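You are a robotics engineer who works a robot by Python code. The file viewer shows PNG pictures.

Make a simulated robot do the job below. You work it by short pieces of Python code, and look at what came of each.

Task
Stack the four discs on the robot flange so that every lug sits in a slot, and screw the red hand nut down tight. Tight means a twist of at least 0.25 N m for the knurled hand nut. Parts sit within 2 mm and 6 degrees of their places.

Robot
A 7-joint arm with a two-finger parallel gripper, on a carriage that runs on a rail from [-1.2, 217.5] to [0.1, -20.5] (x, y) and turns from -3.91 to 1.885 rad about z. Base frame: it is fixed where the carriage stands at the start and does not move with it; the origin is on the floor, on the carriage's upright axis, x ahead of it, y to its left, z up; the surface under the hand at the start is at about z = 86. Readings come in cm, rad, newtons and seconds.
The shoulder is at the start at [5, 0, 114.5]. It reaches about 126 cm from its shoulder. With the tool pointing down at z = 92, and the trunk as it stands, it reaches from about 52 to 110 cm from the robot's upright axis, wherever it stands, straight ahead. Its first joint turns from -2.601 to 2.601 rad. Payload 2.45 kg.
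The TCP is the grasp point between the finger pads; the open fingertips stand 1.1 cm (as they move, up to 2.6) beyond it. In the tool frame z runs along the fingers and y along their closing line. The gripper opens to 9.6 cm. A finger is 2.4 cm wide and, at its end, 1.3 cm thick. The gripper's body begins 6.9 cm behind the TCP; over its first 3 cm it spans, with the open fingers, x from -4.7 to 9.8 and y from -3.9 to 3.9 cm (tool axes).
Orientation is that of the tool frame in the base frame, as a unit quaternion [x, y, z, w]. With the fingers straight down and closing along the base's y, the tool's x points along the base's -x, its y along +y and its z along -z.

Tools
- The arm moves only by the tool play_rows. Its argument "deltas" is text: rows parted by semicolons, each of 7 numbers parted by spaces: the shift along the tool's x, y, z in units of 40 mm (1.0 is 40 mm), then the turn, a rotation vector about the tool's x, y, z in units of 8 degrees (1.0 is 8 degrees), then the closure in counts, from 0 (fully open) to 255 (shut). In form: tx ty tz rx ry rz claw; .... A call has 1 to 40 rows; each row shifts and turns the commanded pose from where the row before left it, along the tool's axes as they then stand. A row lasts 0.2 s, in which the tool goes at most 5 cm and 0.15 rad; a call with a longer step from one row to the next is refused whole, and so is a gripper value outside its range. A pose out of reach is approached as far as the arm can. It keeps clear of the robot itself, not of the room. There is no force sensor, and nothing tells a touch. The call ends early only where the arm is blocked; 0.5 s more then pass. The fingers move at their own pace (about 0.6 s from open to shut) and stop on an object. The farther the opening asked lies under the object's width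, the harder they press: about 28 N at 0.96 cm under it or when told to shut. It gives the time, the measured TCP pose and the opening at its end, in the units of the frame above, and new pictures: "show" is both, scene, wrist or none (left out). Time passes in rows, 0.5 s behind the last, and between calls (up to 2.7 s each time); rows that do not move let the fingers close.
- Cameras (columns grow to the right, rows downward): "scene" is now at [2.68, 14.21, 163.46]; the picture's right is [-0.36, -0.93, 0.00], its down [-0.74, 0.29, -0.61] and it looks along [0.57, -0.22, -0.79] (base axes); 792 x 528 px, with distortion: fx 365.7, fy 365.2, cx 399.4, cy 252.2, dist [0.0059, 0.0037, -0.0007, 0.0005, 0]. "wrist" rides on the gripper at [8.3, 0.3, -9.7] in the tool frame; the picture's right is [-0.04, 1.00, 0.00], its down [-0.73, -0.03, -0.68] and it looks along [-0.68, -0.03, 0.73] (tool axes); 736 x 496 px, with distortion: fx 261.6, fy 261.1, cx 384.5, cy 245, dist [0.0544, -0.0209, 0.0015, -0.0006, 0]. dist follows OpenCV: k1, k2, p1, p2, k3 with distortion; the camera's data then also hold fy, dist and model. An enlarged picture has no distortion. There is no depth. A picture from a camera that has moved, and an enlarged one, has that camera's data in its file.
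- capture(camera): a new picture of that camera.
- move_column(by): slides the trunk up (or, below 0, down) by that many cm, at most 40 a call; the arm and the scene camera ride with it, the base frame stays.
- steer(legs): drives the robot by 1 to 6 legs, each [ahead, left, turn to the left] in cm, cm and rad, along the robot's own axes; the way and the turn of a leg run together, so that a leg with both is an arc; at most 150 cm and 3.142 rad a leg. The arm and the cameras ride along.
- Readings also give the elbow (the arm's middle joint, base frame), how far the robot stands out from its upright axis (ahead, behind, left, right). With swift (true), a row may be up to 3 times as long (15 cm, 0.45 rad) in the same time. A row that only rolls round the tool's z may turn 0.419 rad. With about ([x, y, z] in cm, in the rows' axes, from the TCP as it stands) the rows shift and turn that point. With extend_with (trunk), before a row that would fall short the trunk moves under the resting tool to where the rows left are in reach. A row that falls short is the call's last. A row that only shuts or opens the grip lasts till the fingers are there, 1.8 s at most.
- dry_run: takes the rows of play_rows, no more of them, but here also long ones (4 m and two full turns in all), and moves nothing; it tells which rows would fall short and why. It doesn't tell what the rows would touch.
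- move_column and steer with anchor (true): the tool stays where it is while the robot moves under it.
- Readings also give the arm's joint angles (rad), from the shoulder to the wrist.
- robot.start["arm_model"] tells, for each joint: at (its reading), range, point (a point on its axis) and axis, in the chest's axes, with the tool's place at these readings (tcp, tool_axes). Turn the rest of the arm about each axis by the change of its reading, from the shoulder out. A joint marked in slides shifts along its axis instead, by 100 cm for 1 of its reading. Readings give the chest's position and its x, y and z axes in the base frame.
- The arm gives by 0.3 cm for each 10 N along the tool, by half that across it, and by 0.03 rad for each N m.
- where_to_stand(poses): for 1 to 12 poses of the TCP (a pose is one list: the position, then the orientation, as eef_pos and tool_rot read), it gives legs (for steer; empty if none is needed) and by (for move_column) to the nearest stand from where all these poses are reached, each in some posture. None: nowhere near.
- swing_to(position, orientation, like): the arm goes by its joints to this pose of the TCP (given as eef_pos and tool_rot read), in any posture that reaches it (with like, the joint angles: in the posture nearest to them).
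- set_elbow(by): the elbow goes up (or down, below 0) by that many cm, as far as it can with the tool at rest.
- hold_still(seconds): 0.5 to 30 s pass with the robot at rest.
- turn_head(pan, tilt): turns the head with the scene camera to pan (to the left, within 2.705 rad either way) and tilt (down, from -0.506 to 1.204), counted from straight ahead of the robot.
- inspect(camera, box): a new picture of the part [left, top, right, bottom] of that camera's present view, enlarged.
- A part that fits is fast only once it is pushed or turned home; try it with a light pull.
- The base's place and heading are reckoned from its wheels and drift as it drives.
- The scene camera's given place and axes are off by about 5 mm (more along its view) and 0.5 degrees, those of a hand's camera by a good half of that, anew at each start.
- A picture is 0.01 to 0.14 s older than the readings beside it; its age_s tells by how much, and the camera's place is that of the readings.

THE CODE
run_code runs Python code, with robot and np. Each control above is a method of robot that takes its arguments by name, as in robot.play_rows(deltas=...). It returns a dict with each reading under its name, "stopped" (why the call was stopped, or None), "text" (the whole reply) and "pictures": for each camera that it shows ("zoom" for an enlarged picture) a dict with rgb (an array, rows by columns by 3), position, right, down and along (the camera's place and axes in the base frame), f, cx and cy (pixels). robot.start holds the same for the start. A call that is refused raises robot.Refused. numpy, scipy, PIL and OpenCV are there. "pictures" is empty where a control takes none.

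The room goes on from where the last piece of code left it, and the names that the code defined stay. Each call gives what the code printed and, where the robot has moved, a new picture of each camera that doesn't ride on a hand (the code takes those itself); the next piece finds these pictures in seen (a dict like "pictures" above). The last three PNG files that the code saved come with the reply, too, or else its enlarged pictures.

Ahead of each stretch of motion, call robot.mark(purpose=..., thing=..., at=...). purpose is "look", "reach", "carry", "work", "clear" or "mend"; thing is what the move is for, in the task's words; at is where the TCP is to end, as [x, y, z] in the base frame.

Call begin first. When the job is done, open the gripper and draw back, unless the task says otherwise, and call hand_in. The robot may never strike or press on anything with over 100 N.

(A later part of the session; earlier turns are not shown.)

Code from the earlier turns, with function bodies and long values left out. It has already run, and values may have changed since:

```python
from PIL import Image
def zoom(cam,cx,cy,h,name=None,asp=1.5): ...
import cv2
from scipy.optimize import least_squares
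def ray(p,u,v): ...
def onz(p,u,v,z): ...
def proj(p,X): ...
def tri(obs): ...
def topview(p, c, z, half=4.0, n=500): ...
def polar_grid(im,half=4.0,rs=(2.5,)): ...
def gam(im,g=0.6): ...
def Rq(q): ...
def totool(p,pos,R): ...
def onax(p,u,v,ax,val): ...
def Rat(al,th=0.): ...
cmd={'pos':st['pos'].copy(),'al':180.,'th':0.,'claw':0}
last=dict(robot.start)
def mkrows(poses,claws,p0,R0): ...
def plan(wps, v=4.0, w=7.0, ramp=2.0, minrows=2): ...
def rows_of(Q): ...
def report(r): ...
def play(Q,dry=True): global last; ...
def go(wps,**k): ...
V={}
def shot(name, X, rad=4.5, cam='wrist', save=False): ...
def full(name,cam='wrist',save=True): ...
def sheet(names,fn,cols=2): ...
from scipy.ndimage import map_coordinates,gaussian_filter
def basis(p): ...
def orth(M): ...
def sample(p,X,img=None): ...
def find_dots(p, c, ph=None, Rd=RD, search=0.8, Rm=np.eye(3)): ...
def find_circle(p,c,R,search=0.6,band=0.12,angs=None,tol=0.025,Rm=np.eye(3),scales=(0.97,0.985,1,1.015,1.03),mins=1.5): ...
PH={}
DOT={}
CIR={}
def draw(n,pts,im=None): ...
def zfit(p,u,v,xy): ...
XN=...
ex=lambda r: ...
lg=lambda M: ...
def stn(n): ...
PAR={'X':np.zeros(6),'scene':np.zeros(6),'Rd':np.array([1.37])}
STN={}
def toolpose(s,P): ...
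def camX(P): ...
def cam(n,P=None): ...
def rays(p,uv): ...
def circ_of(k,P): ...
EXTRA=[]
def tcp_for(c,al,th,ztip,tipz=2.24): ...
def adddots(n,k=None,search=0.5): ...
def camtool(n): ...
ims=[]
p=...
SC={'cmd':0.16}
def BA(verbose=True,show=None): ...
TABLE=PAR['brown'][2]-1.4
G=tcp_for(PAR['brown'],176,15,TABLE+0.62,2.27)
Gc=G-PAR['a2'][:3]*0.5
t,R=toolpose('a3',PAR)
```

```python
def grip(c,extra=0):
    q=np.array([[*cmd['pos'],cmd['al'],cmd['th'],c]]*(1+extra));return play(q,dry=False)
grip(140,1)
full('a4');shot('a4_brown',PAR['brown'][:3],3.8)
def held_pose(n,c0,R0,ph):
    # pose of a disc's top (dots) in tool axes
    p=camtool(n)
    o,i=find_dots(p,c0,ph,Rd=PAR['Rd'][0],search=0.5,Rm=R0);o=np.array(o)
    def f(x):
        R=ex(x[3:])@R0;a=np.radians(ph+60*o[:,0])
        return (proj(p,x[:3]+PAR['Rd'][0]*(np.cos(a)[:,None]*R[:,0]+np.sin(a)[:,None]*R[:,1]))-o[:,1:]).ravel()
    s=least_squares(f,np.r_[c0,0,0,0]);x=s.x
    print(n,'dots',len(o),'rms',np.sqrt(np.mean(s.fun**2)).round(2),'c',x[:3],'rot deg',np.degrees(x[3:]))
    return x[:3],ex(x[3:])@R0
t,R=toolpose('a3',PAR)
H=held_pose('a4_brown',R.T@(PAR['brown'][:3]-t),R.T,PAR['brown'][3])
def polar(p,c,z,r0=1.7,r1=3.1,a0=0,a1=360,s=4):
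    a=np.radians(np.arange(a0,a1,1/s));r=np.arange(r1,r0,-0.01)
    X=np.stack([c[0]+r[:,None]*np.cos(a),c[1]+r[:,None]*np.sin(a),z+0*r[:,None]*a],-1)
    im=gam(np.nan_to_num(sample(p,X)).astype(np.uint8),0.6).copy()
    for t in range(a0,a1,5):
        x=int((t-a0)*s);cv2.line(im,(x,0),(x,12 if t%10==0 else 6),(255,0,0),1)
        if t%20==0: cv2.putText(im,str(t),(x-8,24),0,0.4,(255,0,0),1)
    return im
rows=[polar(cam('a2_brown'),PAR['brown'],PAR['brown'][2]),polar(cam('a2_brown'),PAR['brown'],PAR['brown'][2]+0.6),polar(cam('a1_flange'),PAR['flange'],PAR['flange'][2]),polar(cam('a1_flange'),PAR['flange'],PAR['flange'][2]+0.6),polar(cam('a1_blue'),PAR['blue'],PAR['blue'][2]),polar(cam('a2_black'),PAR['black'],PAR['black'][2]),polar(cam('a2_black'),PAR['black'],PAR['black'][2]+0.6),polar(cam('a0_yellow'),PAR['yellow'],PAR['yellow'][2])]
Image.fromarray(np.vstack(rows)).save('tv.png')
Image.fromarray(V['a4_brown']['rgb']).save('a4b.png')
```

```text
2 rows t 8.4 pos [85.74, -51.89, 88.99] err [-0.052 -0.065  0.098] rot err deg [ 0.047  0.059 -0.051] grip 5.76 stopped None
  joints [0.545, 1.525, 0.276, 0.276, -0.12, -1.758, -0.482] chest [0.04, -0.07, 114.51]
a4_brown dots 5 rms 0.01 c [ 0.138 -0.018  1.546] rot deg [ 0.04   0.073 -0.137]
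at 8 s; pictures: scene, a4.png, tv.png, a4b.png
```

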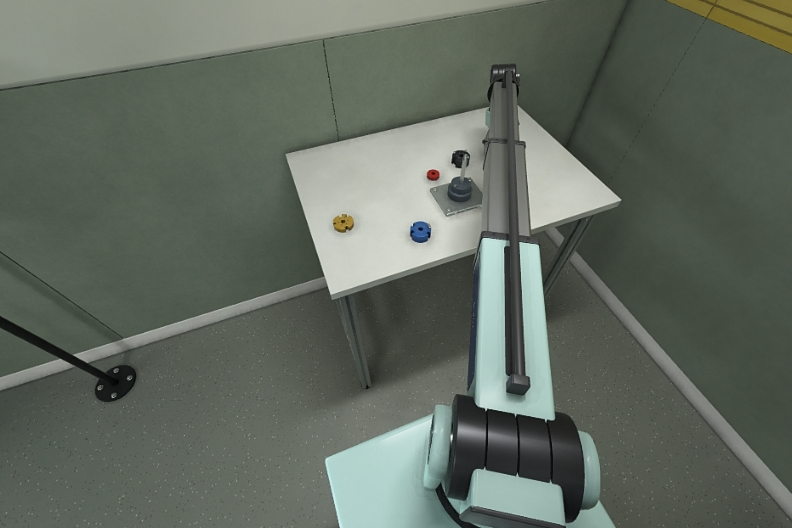

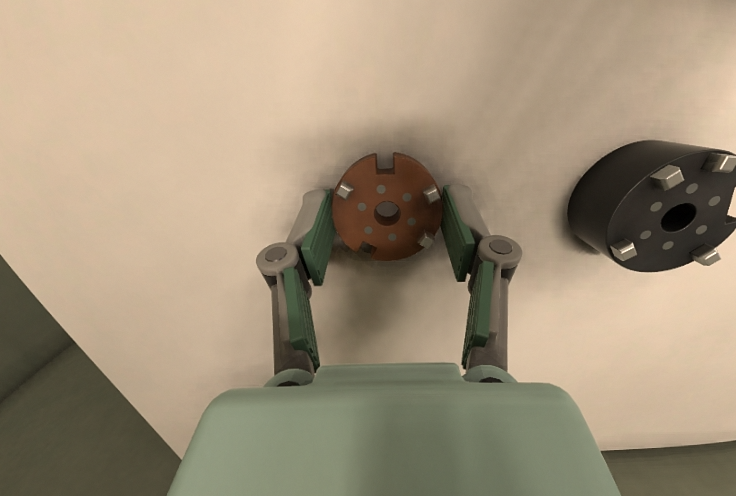

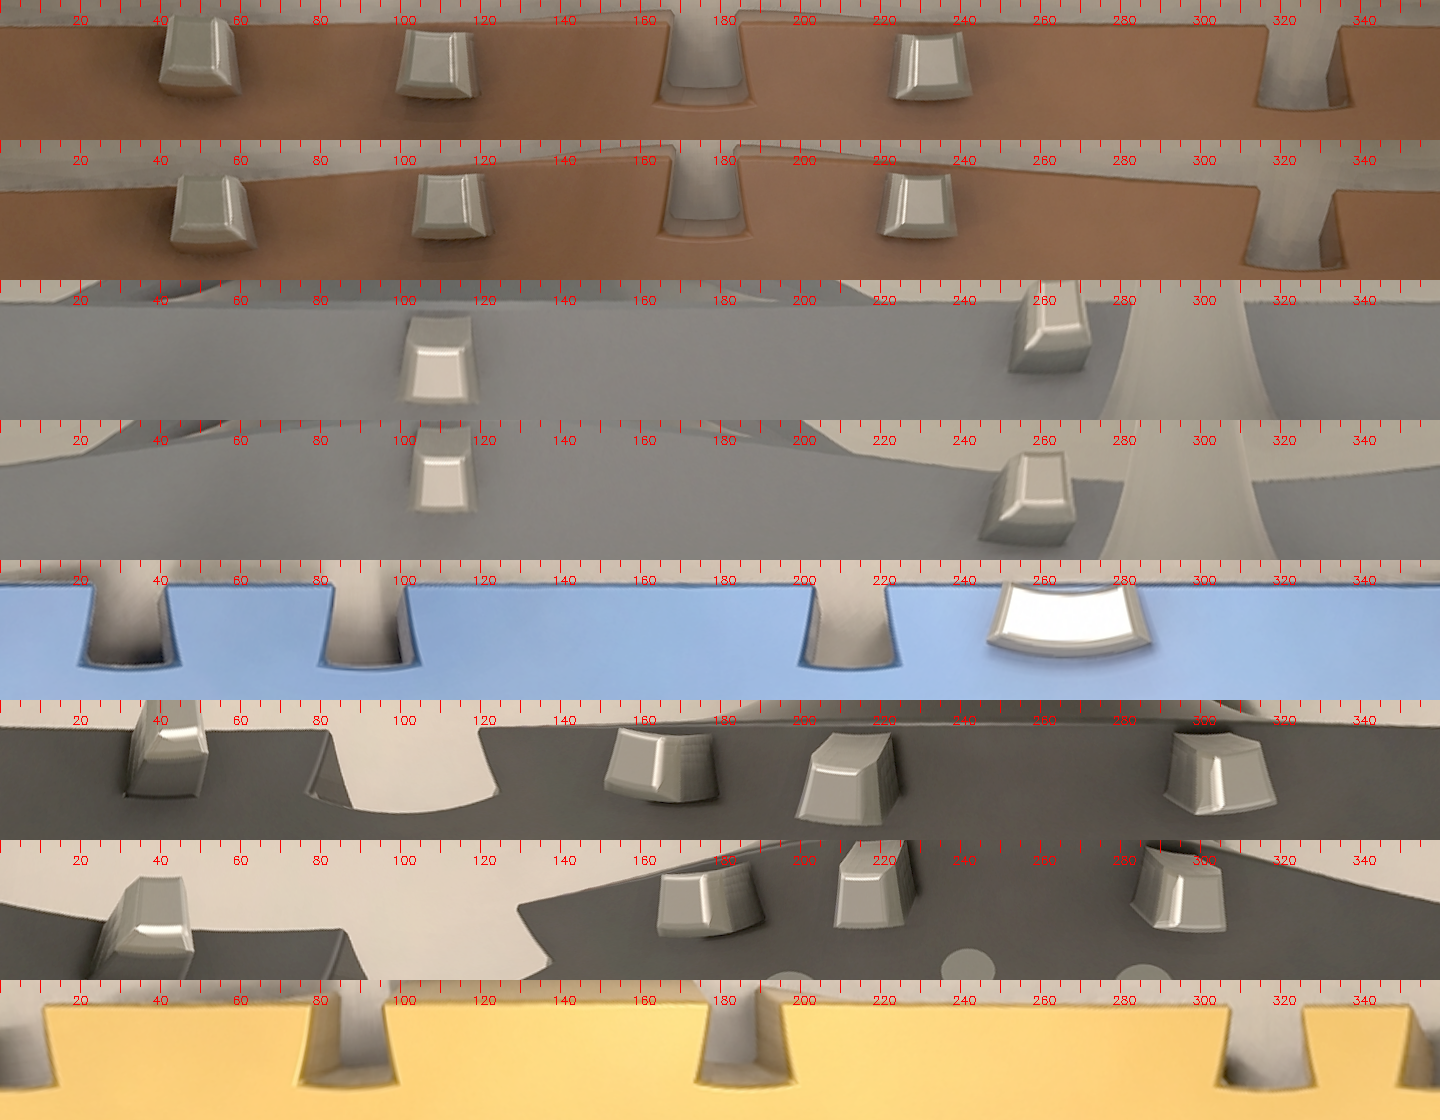

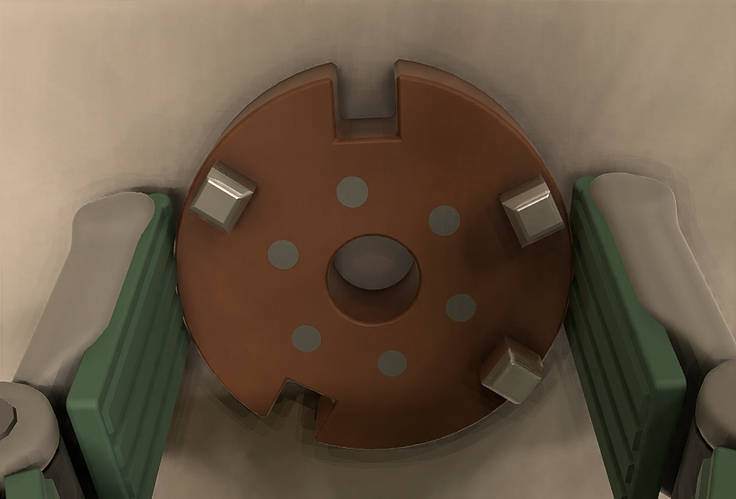

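```python
def go(wps,hold=0,**k):
    Q=plan(wps,**k)
    if hold: Q=np.vstack([Q]+[Q[-1:]]*hold)
    return play(Q)
def tool_for(Hc,al,th,ctop):  # TCP such that held point Hc (tool axes) is at ctop
    return np.array(ctop,float)-Rat(al,th)@Hc
FPH=0.15
def al_for(HR,ph,al0,th,want):
    # yaw at which the held disc's dot direction ph points at 'want'
    d=Rat(al0,th)@HR@np.array([np.cos(np.radians(ph)),np.sin(np.radians(ph)),0])
    return al0+((want-np.degrees(np.arctan2(d[1],d[0]))+180)%360-180)
ph_brown=PAR['brown'][3]
alp=al_for(H[1],ph_brown,110,15,FPH-60);print(alp)
ax=PAR['flange'][:2];ZT=PAR['tip'][0];ZF=PAR['flange'][2]
T=tool_for(H[0],alp,15,[*ax,ZT+1.4+1.0]);print(T)
robot.mark(purpose='carry',thing='brown disc',at=tool_for(H[0],alp,15,[*ax,ZF+1.4]).tolist())
go([(85.6,-51.5,93,174,15,140),(80.5,-43.5,103.5,145,15,140),(T[0]+1.3,T[1]-1.8,T[2]+1.0,alp+5,15,140),(*T,alp,15,140)],hold=2)
full('a5');shot('a5_held',cmd['pos']+Rat(alp,15)@H[0],3.8);shot('a5_flange',PAR['flange'][:3],5);shot('a5_plate',[*ax,87.5],9)
shot('sa5_flange',[*ax,98],9,cam='scene')
sheet(['a5_held','a5_flange','a5_plate','sa5_flange'],'sh.png')
H=held_pose('a5_held',*H,ph_brown)
```

```text
110.0203098912296
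[ 71.766 -31.693 105.734]
15 rows t 11.5 pos [71.82, -31.66, 105.84] err [0.054 0.033 0.106] rot err deg [0.068 0.225 0.219] grip 5.76 stopped None
  joints [0.492, 1.726, 0.166, 0.166, 0.185, -1.922, 0.773] chest [0.04, -0.07, 114.51]
a5_held dots 5 rms 0.03 c [ 0.118 -0.019  1.573] rot deg [ 0.138 -0.311  0.048]
at 12 s; pictures: scene, a5.png, sh.png
```

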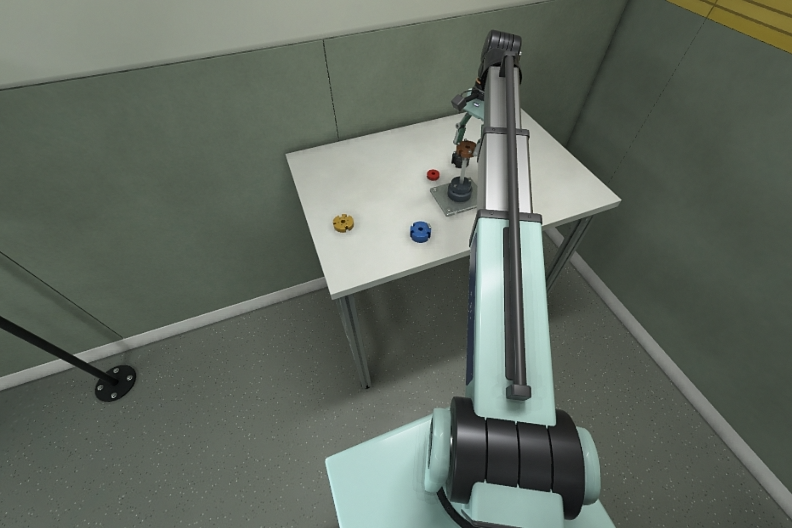

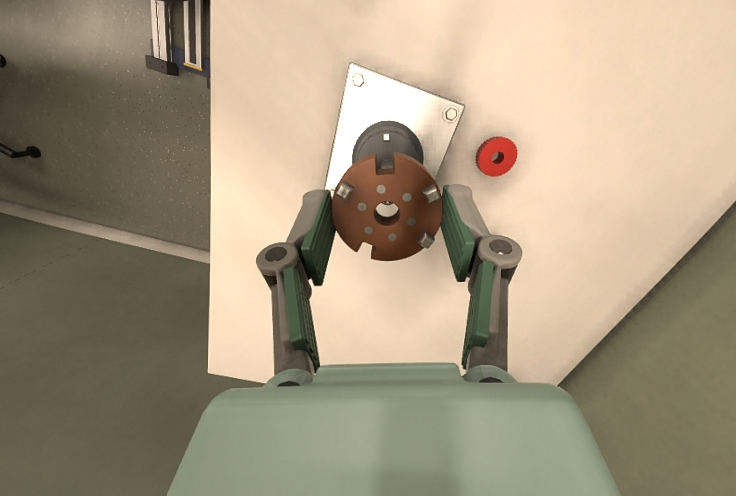

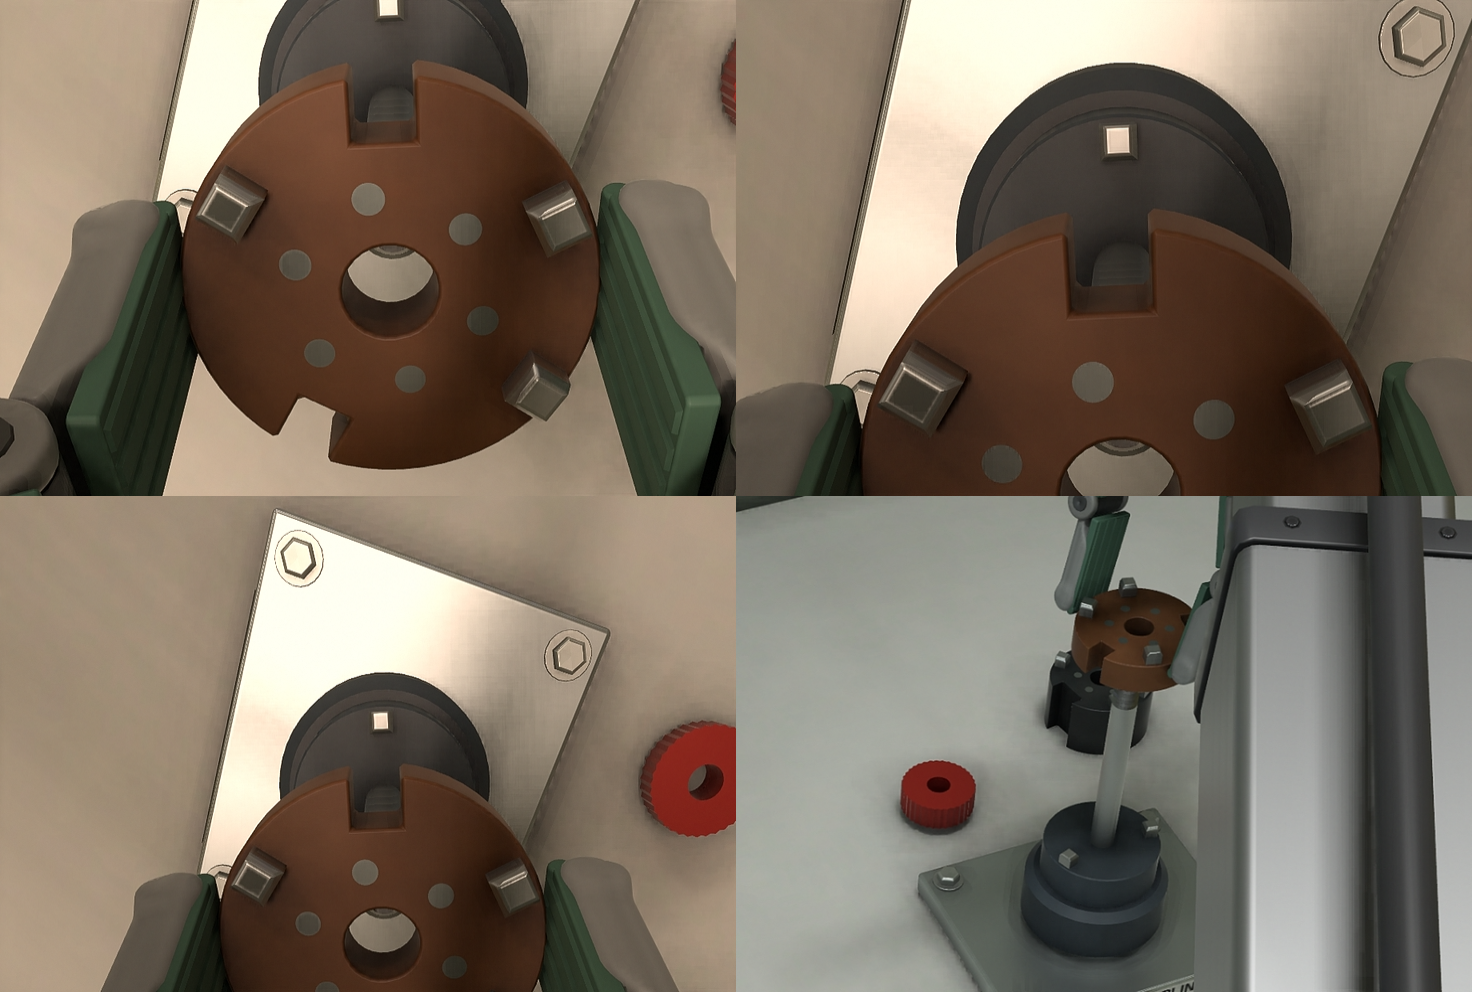

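```python
shot('a5_nut',PAR['nut'][:3],3.2)
def addcirc(n,k,search=0.4,**kw):
    c,R=circ_of(k,PAR)
    pts,i=find_circle(cam(n),c,R,search=search,**kw)
    print(n,k,None if i is None else {a:np.round(b,3) for a,b in i.items()})
    if i: CIR[(n,k)]=pts
    return pts
ims=[]
ims.append(draw('a5_nut',addcirc('a5_nut','nut',band=0.08,scales=(0.97,1,1.03))))
ims.append(draw('a5_flange',addcirc('a5_flange','flange',search=0.25,angs=np.arange(25,196,2.),scales=(1,),band=0.08,mins=0.8)))
for nm,uv in (('w1',(298,558-496)),('w2',(568,655-496))):
    c=onz(cam('a5_plate'),*uv,87.3);PAR[nm]=np.array([*c,0.75]);print(c)
    n='a5_'+nm;shot(n,c,2);ims.append(draw(n,addcirc(n,nm,search=0.15,band=0.06,scales=(0.95,1,1.05,1.1))))
for n,k in(('a1_nut','w2'),('a0_flange','w1'),('a0_nut','w2'),('sa0_flange','w1')):
    ims.append(draw(n,addcirc(n,k,search=0.45,band=0.06,scales=(1,1.04,1.08))))
sheet(ims,'sh.png')
```

```text
a5_nut nut {'c': array([ 82.695, -27.623,  87.857]), 'R': np.float64(0.632), 'n': np.int64(90), 'rms': np.float64(0.003)}
a5_flange flange {'c': array([ 71.623, -31.129,  91.982]), 'R': np.float64(2.873), 'n': np.int64(68), 'rms': np.float64(0.009)}
[ 66.753 -25.319  87.3  ]
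a5_w1 w1 {'c': array([ 66.786, -25.338,  87.3  ]), 'R': np.float64(0.809), 'n': np.int64(77), 'rms': np.float64(0.003)}
[ 76.347 -25.261  87.3  ]
a5_w2 w2 {'c': array([ 76.359, -25.305,  87.3  ]), 'R': np.float64(0.776), 'n': np.int64(90), 'rms': np.float64(0.004)}
a1_nut w2 {'c': array([ 76.737, -25.385,  87.3  ]), 'R': np.float64(0.711), 'n': np.int64(39), 'rms': np.float64(0.014)}
a0_flange w1 {'c': array([ 66.731, -25.5  ,  87.3  ]), 'R': np.float64(0.791), 'n': np.int64(45), 'rms': np.float64(0.007)}
a0_nut w2 {'c': array([ 76.342, -25.44 ,  87.3  ]), 'R': np.float64(0.786), 'n': np.int64(53), 'rms': np.float64(0.008)}
sa0_flange w1 {'c': array([ 66.765, -25.452,  87.3  ]), 'R': np.float64(0.778), 'n': np.int64(59), 'rms': np.float64(0.012)}
at 12 s; pictures: sh.png
```

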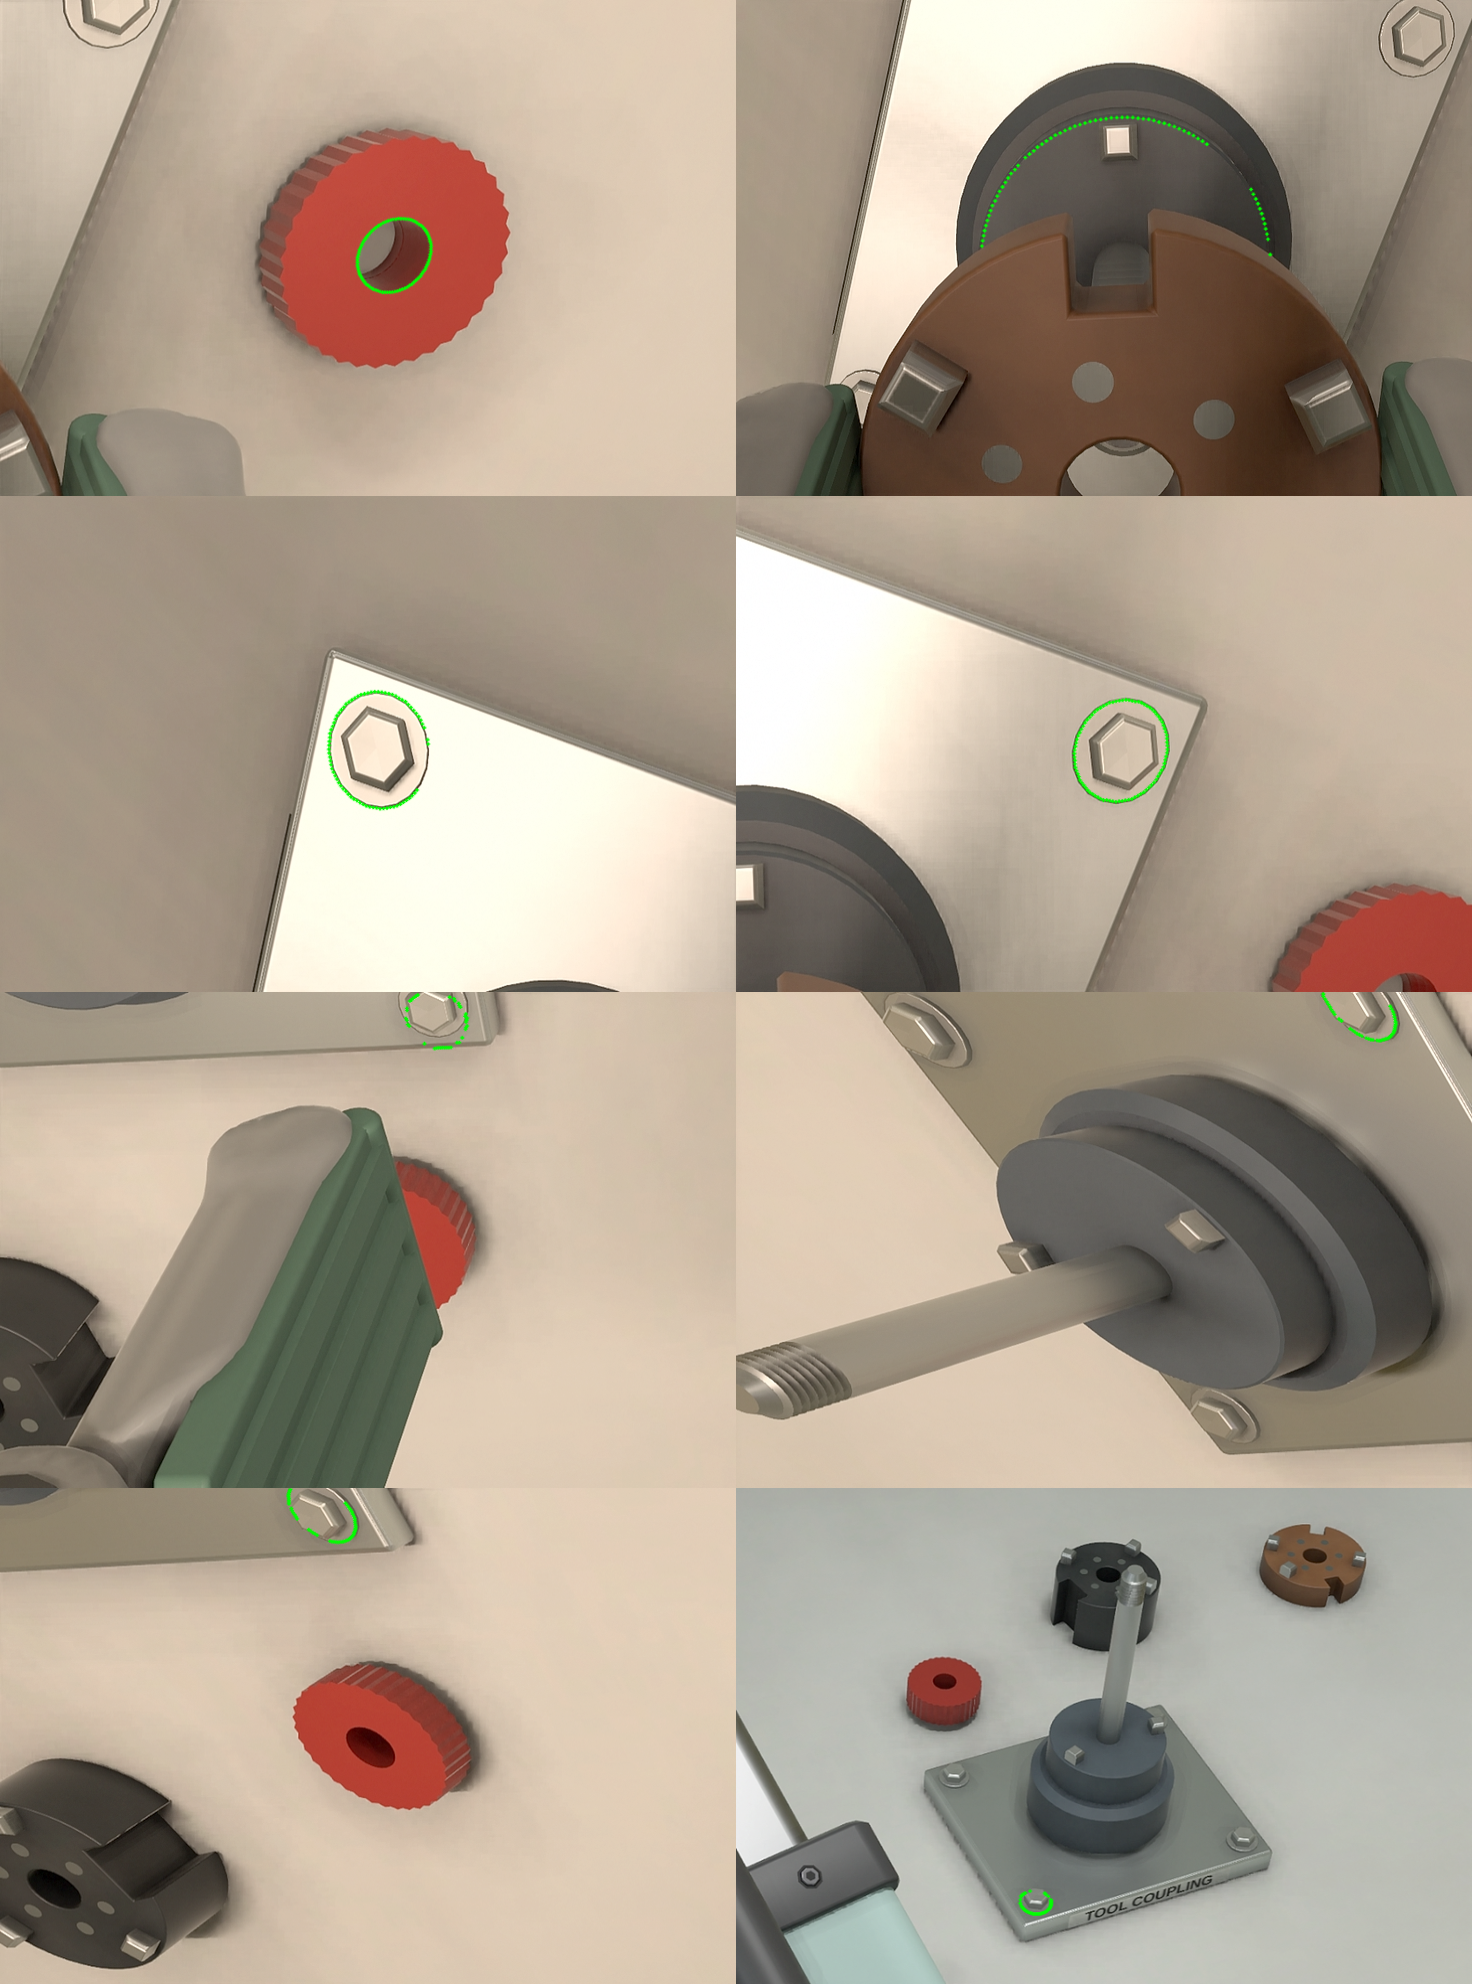

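```python
CIR.pop(('a1_nut','w2'))
BA(show=['X','a5','flange','tip','nut','brown','w1','w2'])
def held_world(s,H):
    t,R=toolpose(s,PAR);return t+R@H[0],R@H[1]
H=held_pose('a5_held',*H,ph_brown)
c,Rw=held_world('a5',H)
print('disc top',c,'offset',c[:2]-PAR['flange'][:2],'normal',Rw[:,2],'phase',np.degrees(np.arctan2(*(Rw@np.array([np.cos(np.radians(ph_brown)),np.sin(np.radians(ph_brown)),0]))[1::-1])))
shot('sa5_held',c,3.5,cam='scene')
print('scene hole',find_circle(cam('sa5_held'),c,0.69,search=0.2,band=0.08,scales=(1,))[1])
print('wrist hole',find_circle(cam('a5_held'),c,0.69,search=0.2,band=0.08,scales=(1,))[1])
im=gam(V['a5_held']['rgb'],0.7).copy();p=cam('a5_held');a=np.radians(np.arange(0,360,6))
def ring(c,R): return np.array(c)+R*np.stack([np.cos(a),np.sin(a),0*a],1)
for X in (ring([*PAR['flange'][:2],PAR['tip'][0]],0.36),ring([*PAR['flange'][:2],PAR['tip'][0]-0.35],0.6),ring(PAR['flange'][:3],0.6)):
    for u,v in proj(p,X): cv2.circle(im,(int(u*8),int(v*8)),5,(0,255,0),-1,cv2.LINE_AA,3)
Image.fromarray(cv2.resize(im[50:400,200:600],None,fx=2.5,fy=2.5,interpolation=cv2.INTER_CUBIC)).save('tv.png')
```

```text
X [-0.191 -0.121  0.204  0.007 -0.029  0.229] +- [0.072 0.034 0.107 0.076 0.083 0.089]
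brown [ 85.338 -51.982  87.443   5.955] +- [0.071 0.053 0.12  0.099]
flange [ 71.647 -31.231  91.928   2.895] +- [0.064 0.045 0.116 0.005]
tip [101.831   0.358] +- [0.113 0.003]
nut [ 82.765 -27.675  87.835   0.633] +- [0.068 0.05  0.118 0.004]
w1 [ 66.77  -25.403  87.387   0.808] +- [0.065 0.048 0.117 0.004]
w2 [ 76.376 -25.356  87.377   0.781] +- [0.066 0.047 0.117 0.004]
a5 [ 0.035 -0.003  0.183  0.052  0.148  0.092] +- [0.045 0.05  0.037 0.11  0.1   0.086]
large: {}
a5_held dots 5 rms 0.03 c [ 0.042 -0.031  1.579] rot deg [-0.097 -0.024 -0.033]
disc top [ 71.613 -31.283 104.402] offset [-0.034 -0.052] normal [0.002 0.004 1.   ] phase -59.76144210392615
scene hole {'c': array([ 71.526, -31.243, 104.402]), 'R': np.float64(0.6646244760022315), 'n': 84, 'rms': 0.009792873956231976}
wrist hole {'c': array([ 71.611, -31.283, 104.402]), 'R': np.float64(0.6799937763917427), 'n': 79, 'rms': 0.008830249618537898}
at 12 s; pictures: tv.png
```

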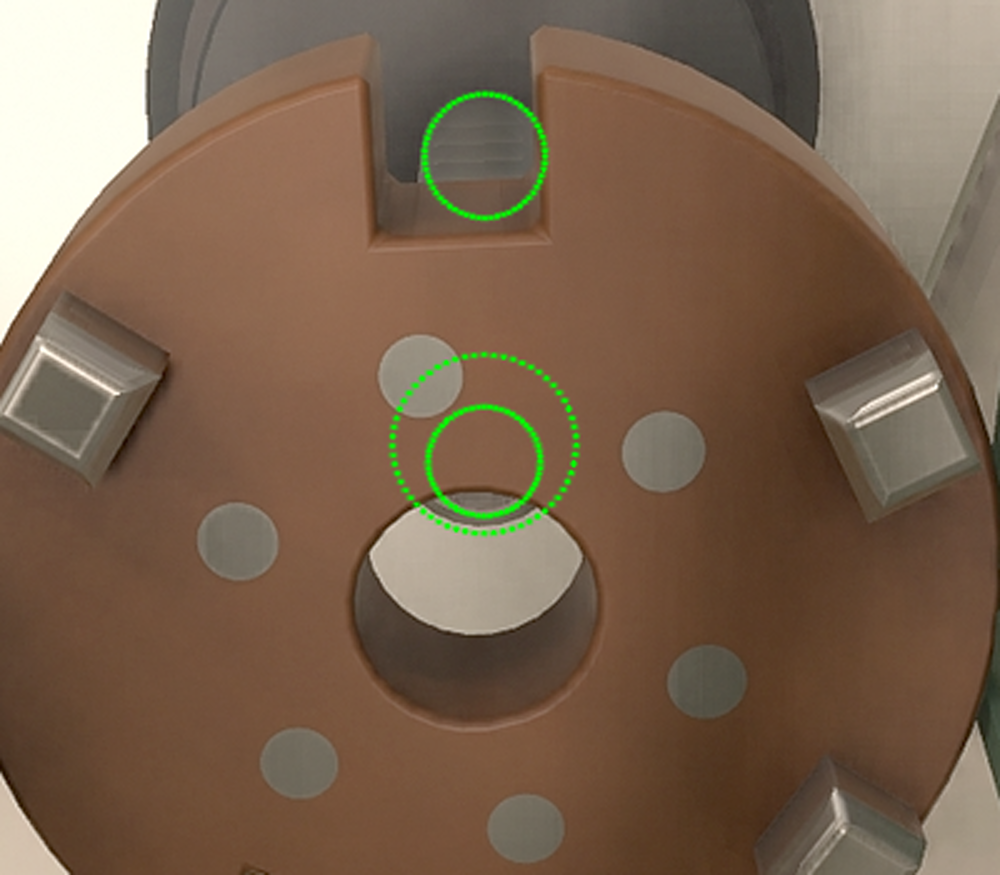

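```python
ax=PAR['flange'][:2].copy();ZT=PAR['tip'][0];ZF=PAR['flange'][2]
d=np.r_[ax-c[:2],0]
p0=cmd['pos']+d
dz=c[2]-(ZF+1.4+1.0)
def descend(p0,dzs,al=None,hold=1):
    al=cmd['al'] if al is None else al
    Q=[[p0[0],p0[1],p0[2]-z,al,cmd['th'],cmd['claw']] for z in dzs]
    return play(np.array(Q+[Q[-1]]*hold))
def profile(D,slow,vs=0.5,vf=1.4):
    z=0;out=[];v=0.3
    while z<D-1e-6:
        vmax=vs if z<slow else vf
        v=min(v+0.35,vmax,max(0.3,(D-z)*0.55));z=min(D,z+v);out.append(z)
    return out
descend(p0,[0.15]+profile(dz,1.8))
full('a6');shot('a6_held',cmd['pos']+Rat(cmd['al'],15)@H[0],4.2)
for k in('nut','w1','w2'): shot('a6_'+k,PAR[k][:3],2.5)
shot('sa6_flange',[*ax,97],9,cam='scene')
sheet(['a6_held','sa6_flange'],'sh.png')
H=held_pose('a6_held',*H,ph_brown)
```

```text
15 rows t 14.6 pos [71.71, -31.59, 95.86] err [-0.09   0.051  0.2  ] rot err deg [0.189 0.002 0.186] grip 5.76 stopped None
  joints [0.494, 1.6, 0.161, 0.161, 0.182, -1.796, 0.747] chest [0.05, -0.05, 114.51]
a6_held dots 4 rms 0.04 c [ 0.023 -0.034  1.608] rot deg [ 0.505 -0.268  0.195]
at 15 s; pictures: scene, a6.png, sh.png
```

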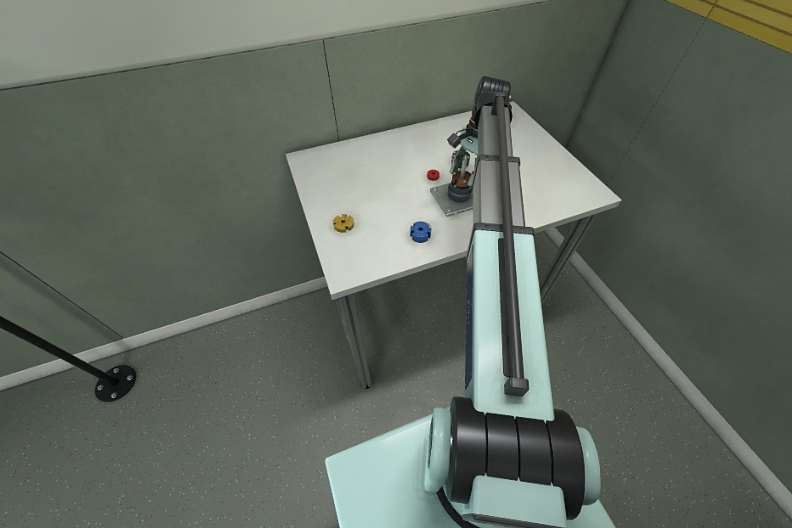

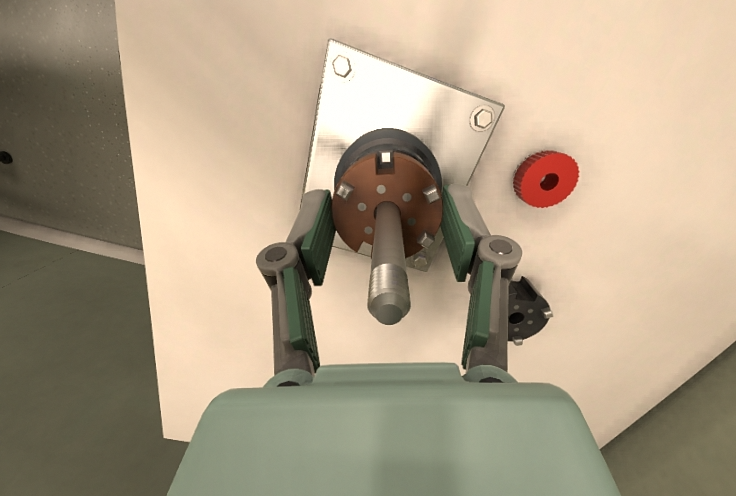

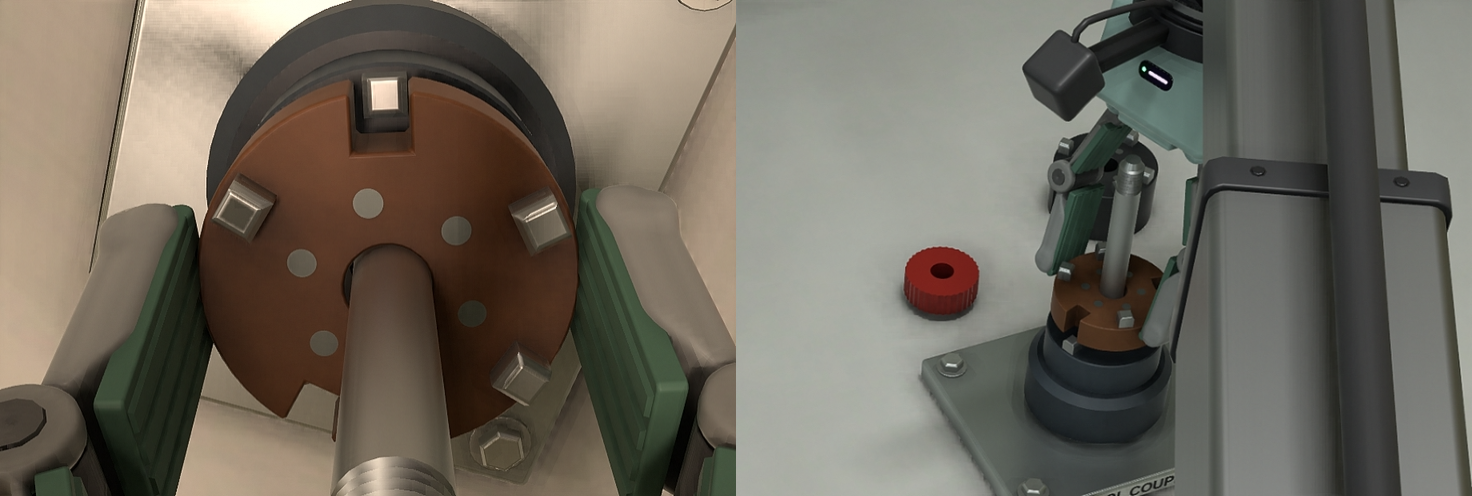

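```python
shot('a6_tip',[*ax,ZT],1.2);shot('a6_black',PAR['black'][:3],3)
ims=[draw('a6_tip',addcirc('a6_tip','tip',search=0.25,band=0.04,scales=(0.97,1,1.03),mins=0.5,tol=0.01)),draw('a6_nut',addcirc('a6_nut','nut',band=0.08,scales=(0.97,1,1.03)))]
addcirc('a6_w2','w2',search=0.2,band=0.05,scales=(1,));addcirc('a6_w1','w1',search=0.2,band=0.05,scales=(1,))
BA(show=['X','a5','a6','flange','tip'])
def status(s,n,H,ph):
    H=held_pose(n,*H,ph);c,Rw=held_world(s,H)
    print('disc top',c,'offset',c[:2]-PAR['flange'][:2],'above flange',c[2]-PAR['flange'][2],'normal',Rw[:,2],'phase',np.degrees(np.arctan2(*(Rw@np.array([np.cos(np.radians(ph)),np.sin(np.radians(ph)),0]))[1::-1])))
    return H,c,Rw
H,c,Rw=status('a6','a6_held',H,ph_brown)
sheet(ims,'sh.png')
```

```text
a6_tip tip {'c': array([ 71.611, -30.998, 101.831]), 'R': np.float64(0.35), 'n': np.int64(83), 'rms': np.float64(0.003)}
a6_nut nut {'c': array([ 82.671, -27.673,  87.835]), 'R': np.float64(0.63), 'n': np.int64(89), 'rms': np.float64(0.002)}
a6_w2 w2 {'c': array([ 76.352, -25.373,  87.377]), 'R': np.float64(0.775), 'n': np.int64(90), 'rms': np.float64(0.005)}
a6_w1 w1 {'c': array([ 66.875, -25.402,  87.387]), 'R': np.float64(0.802), 'n': np.int64(90), 'rms': np.float64(0.004)}
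X [-0.195 -0.117  0.202  0.016 -0.029  0.22 ] +- [0.055 0.031 0.107 0.067 0.075 0.087]
flange [ 71.647 -31.227  91.92    2.895] +- [0.046 0.039 0.115 0.005]
tip [101.827   0.363] +- [0.112 0.002]
a5 [0.027 0.004 0.158 0.047 0.126 0.122] +- [0.038 0.041 0.032 0.101 0.089 0.072]
a6 [-0.037 -0.024  0.206  0.158  0.064  0.135] +- [0.037 0.042 0.028 0.076 0.065 0.073]
large: {}
a6_held dots 4 rms 0.04 c [ 0.022 -0.029  1.601] rot deg [-0.303 -0.072 -0.144]
disc top [ 71.584 -31.262  94.326] offset [-0.063 -0.035] above flange 2.4055832720888333 normal [0.002 0.009 1.   ] phase -59.71465354447112
at 15 s; pictures: sh.png
```

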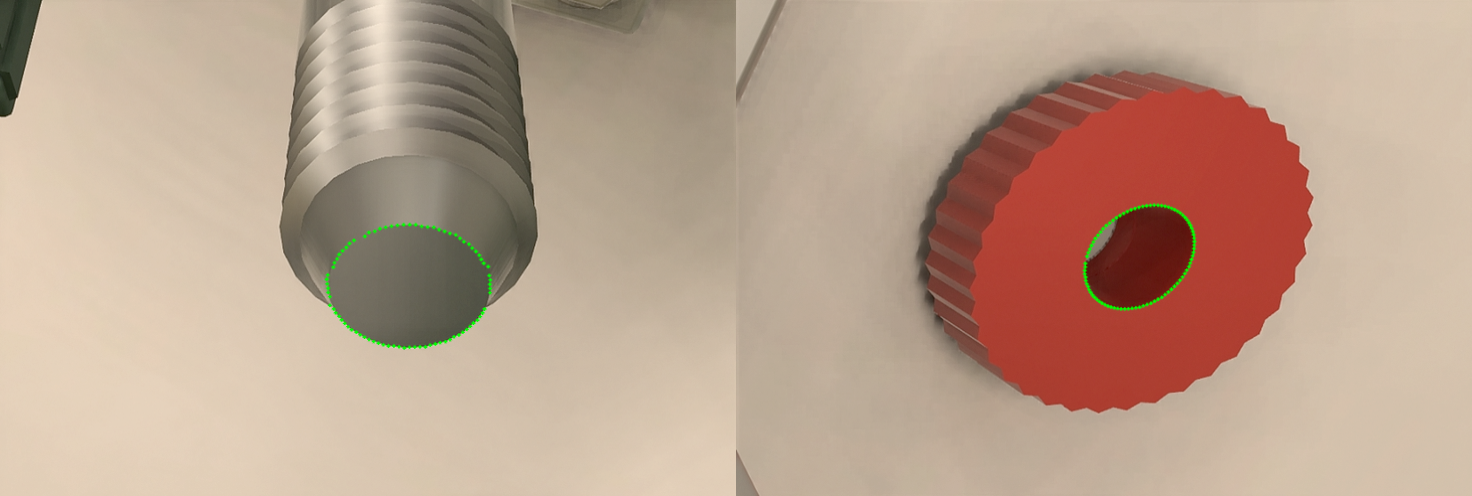

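```python
t,R=toolpose('a6',PAR);print('tip in tool after descent',R.T@(np.array([*ax,ZT])-(t-[0,0,1.05])))
descend(cmd['pos']+[0.07,0.03,0],[0.1,0.4,0.7,0.92,1.05],hold=0)
def station(s,things,tip=True):
    full(s,save=False)
    if tip:
        shot(s+'_tip',[*ax,ZT],1.2);addcirc(s+'_tip','tip',search=0.25,band=0.04,scales=(0.97,1,1.03),mins=0.5,tol=0.01)
    for k in things:
        n=s+'_'+k;shot(n,PAR[k][:3],3.2 if k in PH or k=='nut' else 2)
        if k in PH or k.endswith('S'): adddots(n,k)
        elif k=='nut': addcirc(n,k,band=0.08,scales=(0.97,1,1.03))
        else: addcirc(n,k,search=0.2,band=0.05,scales=(1,))
station('a7',['nut','w1','w2'])
shot('a7_held',cmd['pos']+Rat(cmd['al'],15)@H[0],4.2);shot('sa7_flange',[*ax,94],5,cam='scene')
BA(show=['a7'])
H,c,Rw=status('a7','a7_held',H,ph_brown)
sheet(['a7_held','sa7_flange'],'sh.png')
```

```text
tip in tool after descent [ 2.268  0.04  -6.654]
5 rows t 16.0 pos [71.83, -31.48, 94.98] err [-0.04   0.131  0.37 ] rot err deg [0.096 0.067 0.198] grip 5.76 stopped None
  joints [0.492, 1.588, 0.161, 0.161, 0.178, -1.784, 0.747] chest [0.0, -0.05, 114.52]
a7_tip tip {'c': array([ 71.857, -31.164, 101.827]), 'R': np.float64(0.341), 'n': np.int64(31), 'rms': np.float64(0.005)}
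a7_nut nut {'c': array([ 82.611, -27.619,  87.83 ]), 'R': np.float64(0.625), 'n': np.int64(89), 'rms': np.float64(0.002)}
a7_w1 w1 {'c': array([ 66.913, -25.374,  87.371]), 'R': np.float64(0.797), 'n': np.int64(90), 'rms': np.float64(0.005)}
a7_w2 w2 {'c': array([ 76.334, -25.335,  87.363]), 'R': np.float64(0.771), 'n': np.int64(90), 'rms': np.float64(0.005)}
a7 [-0.116  0.082  0.242 -0.633 -0.664  0.079] +- [0.035 0.036 0.026 0.085 0.067 0.064]
large: {'pa0': 0.75, 'pa5': 0.74, 'pa6': 1.01, 'pa7': 2.3, 'a7_tip:tip': 0.97, 'a7_w2:w2': 0.75, 'e0': 1.0}
a7_held dots 4 rms 0.11 c [-0.023 -0.04   1.588] rot deg [-0.761 -0.314 -0.478]
disc top [ 71.601 -31.195  93.306] offset [-0.103  0.043] above flange 1.3436867008126683 normal [-0.027  0.022  0.999] phase -59.52303886000524
at 16 s; pictures: scene, sh.png
```

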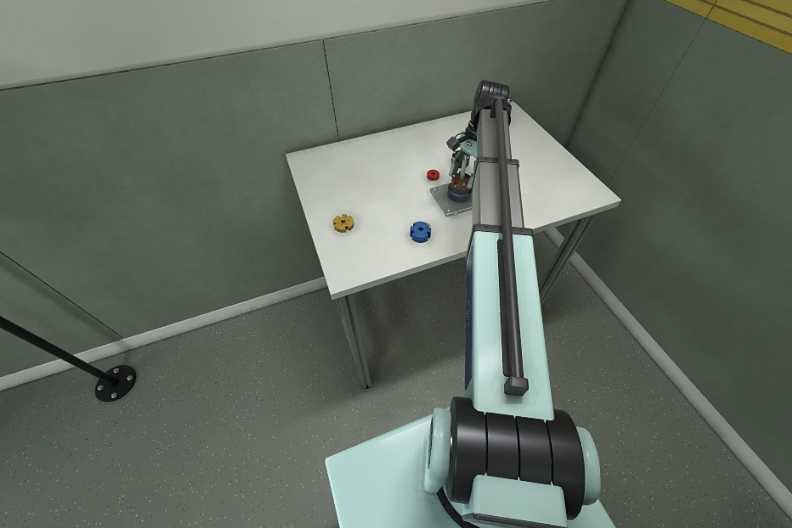

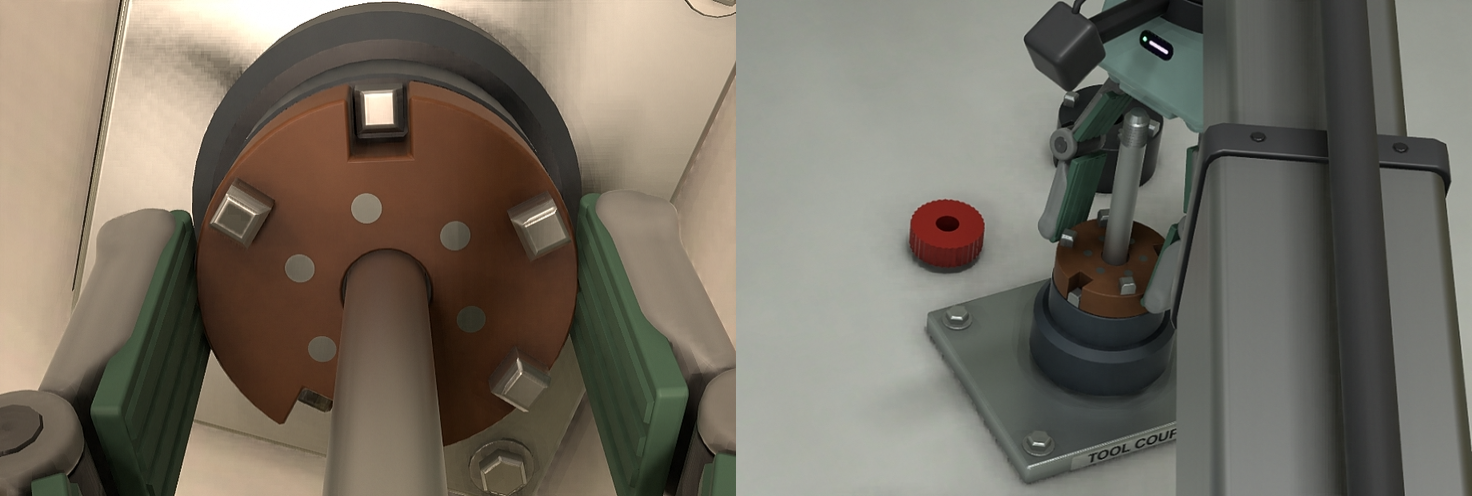

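```python
CIR.pop(('a7_tip','tip'));PAR['a7'][3:]=0
BA(verbose=False)
pts=addcirc('a7_tip','tip',search=0.08,band=0.04,scales=(1,),mins=0.3,tol=0.01)
BA(show=['X','a6','a7','flange','tip'])
H,c,Rw=status('a7','a7_held',H,ph_brown)
sheet([draw('a7_tip',pts),V['a7']['rgb']],'sh.png')
```

```text
a7_tip tip {'c': array([ 71.673, -31.245, 101.82 ]), 'R': np.float64(0.365), 'n': np.int64(85), 'rms': np.float64(0.002)}
X [-0.217 -0.116  0.202  0.016 -0.036  0.217] +- [0.05  0.029 0.107 0.062 0.071 0.085]
flange [ 71.668 -31.223  91.915   2.895] +- [0.04  0.037 0.114 0.005]
tip [101.825   0.363] +- [0.111 0.002]
a6 [-0.024 -0.004  0.203  0.18   0.066  0.146] +- [0.03  0.035 0.025 0.066 0.058 0.064]
a7 [-0.037 -0.021  0.328  0.017  0.103  0.104] +- [0.03  0.035 0.025 0.069 0.058 0.064]
large: {'pa7': 0.81}
a7_held dots 4 rms 0.16 c [ 0.016 -0.024  1.576] rot deg [0.153 0.208 0.046]
disc top [ 71.662 -31.242  93.419] offset [-0.005 -0.018] above flange 1.5037254787580139 normal [-0.01   0.009  1.   ] phase -59.49300004062881
at 16 s; pictures: sh.png
```

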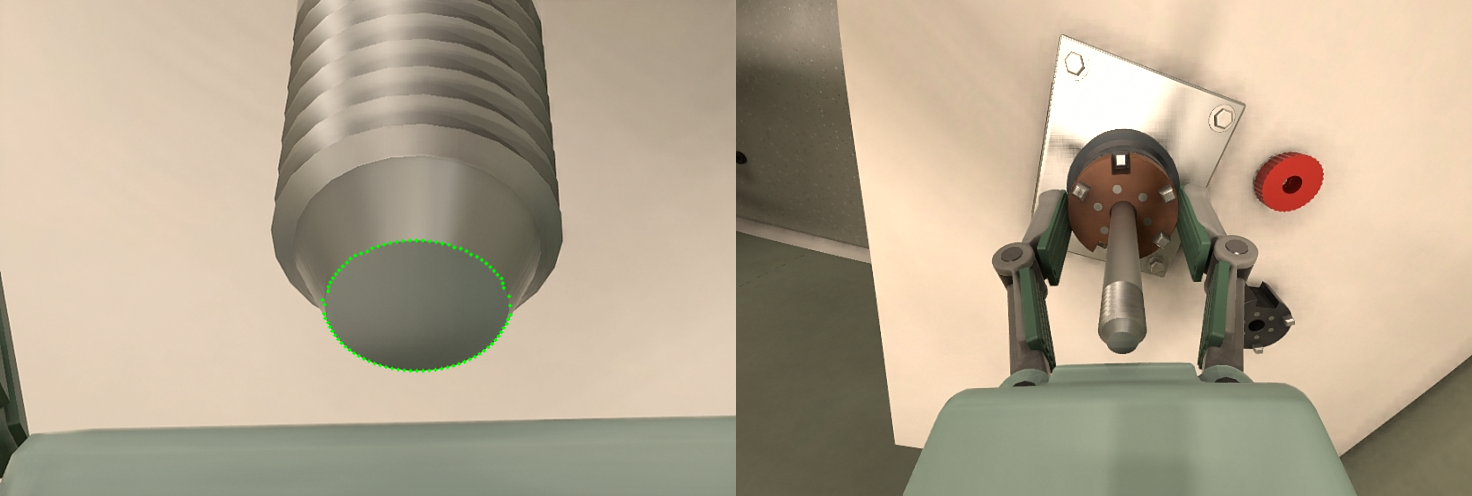

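```python
TABLE=PAR['brown'][2]-1.45
p=cmd['pos'].copy();a0_=cmd['al']
robot.mark(purpose='clear',thing='brown disc',at=(p+[0,0,4]).tolist())
grip(52)
G=tcp_for(PAR['blue'],152,15,TABLE+1.15,2.27);print(G,PAR['blue'])
robot.mark(purpose='reach',thing='blue disc',at=G.tolist())
go([(p[0],p[1],p[2]+2.5,a0_,15,52),(p[0]-1.2,p[1]+3.0,p[2]+6.3,a0_+2,15,52),(67.5,-23.3,101.5,124,15,52),(G[0]+0.6,G[1]-1.0,G[2]+7,149,15,52),(G[0],G[1],G[2]+3,152,15,52),(*G,152,15,52)],v=3.2,hold=1)
station('b1',['blue'],tip=False)
shot('b1_stack',[*ax,94.5],5);shot('sb1_stack',[*ax,94.5],5,cam='scene')
BA(show=['b1','blue'])
t,R=toolpose('b1',PAR);print('disc in tool',R.T@(PAR['blue'][:3]-t),'want',Rat(152,15).T@(PAR['blue'][:3]-G))
sheet(['b1','b1_blue','b1_stack','sb1_stack'],'sh.png')
```

```text
1 rows t 16.8 pos [71.83, -31.58, 94.7] err [-0.04   0.031  0.09 ] rot err deg [0.185 0.023 0.028] grip 7.69 stopped None
  joints [0.492, 1.585, 0.161, 0.161, 0.178, -1.782, 0.747] chest [0.03, -0.07, 114.51]
[ 62.683 -14.838  89.312] [ 62.164 -14.562  88.596  47.323]
14 rows t 19.9 pos [62.78, -14.83, 89.31] err [ 0.097  0.008 -0.002] rot err deg [ 0.289 -0.031  0.06 ] grip 7.69 stopped None
  joints [0.272, 1.506, 0.096, 0.096, 0.059, -1.761, 0.218] chest [0.04, -0.07, 114.51]
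b1_blue {'c': array([ 62.129, -14.462,  88.596]), 'ph': np.float64(47.29445503363355), 'Rd': np.float64(1.3470733918662363), 'res': np.float64(0.001763626052588455), 'n': 5}
blue [ 62.175 -14.551  88.565  47.298] +- [0.041 0.037 0.112 0.117]
b1 [ 0.044 -0.085  0.007  0.178 -0.012  0.06 ] +- [0.03  0.029 0.033 0.12  0.119 0.101]
large: {'pa7': 0.8}
disc in tool [0.443 0.068 0.901] want [0.37  0.015 0.873]
at 20 s; pictures: scene, sh.png
```

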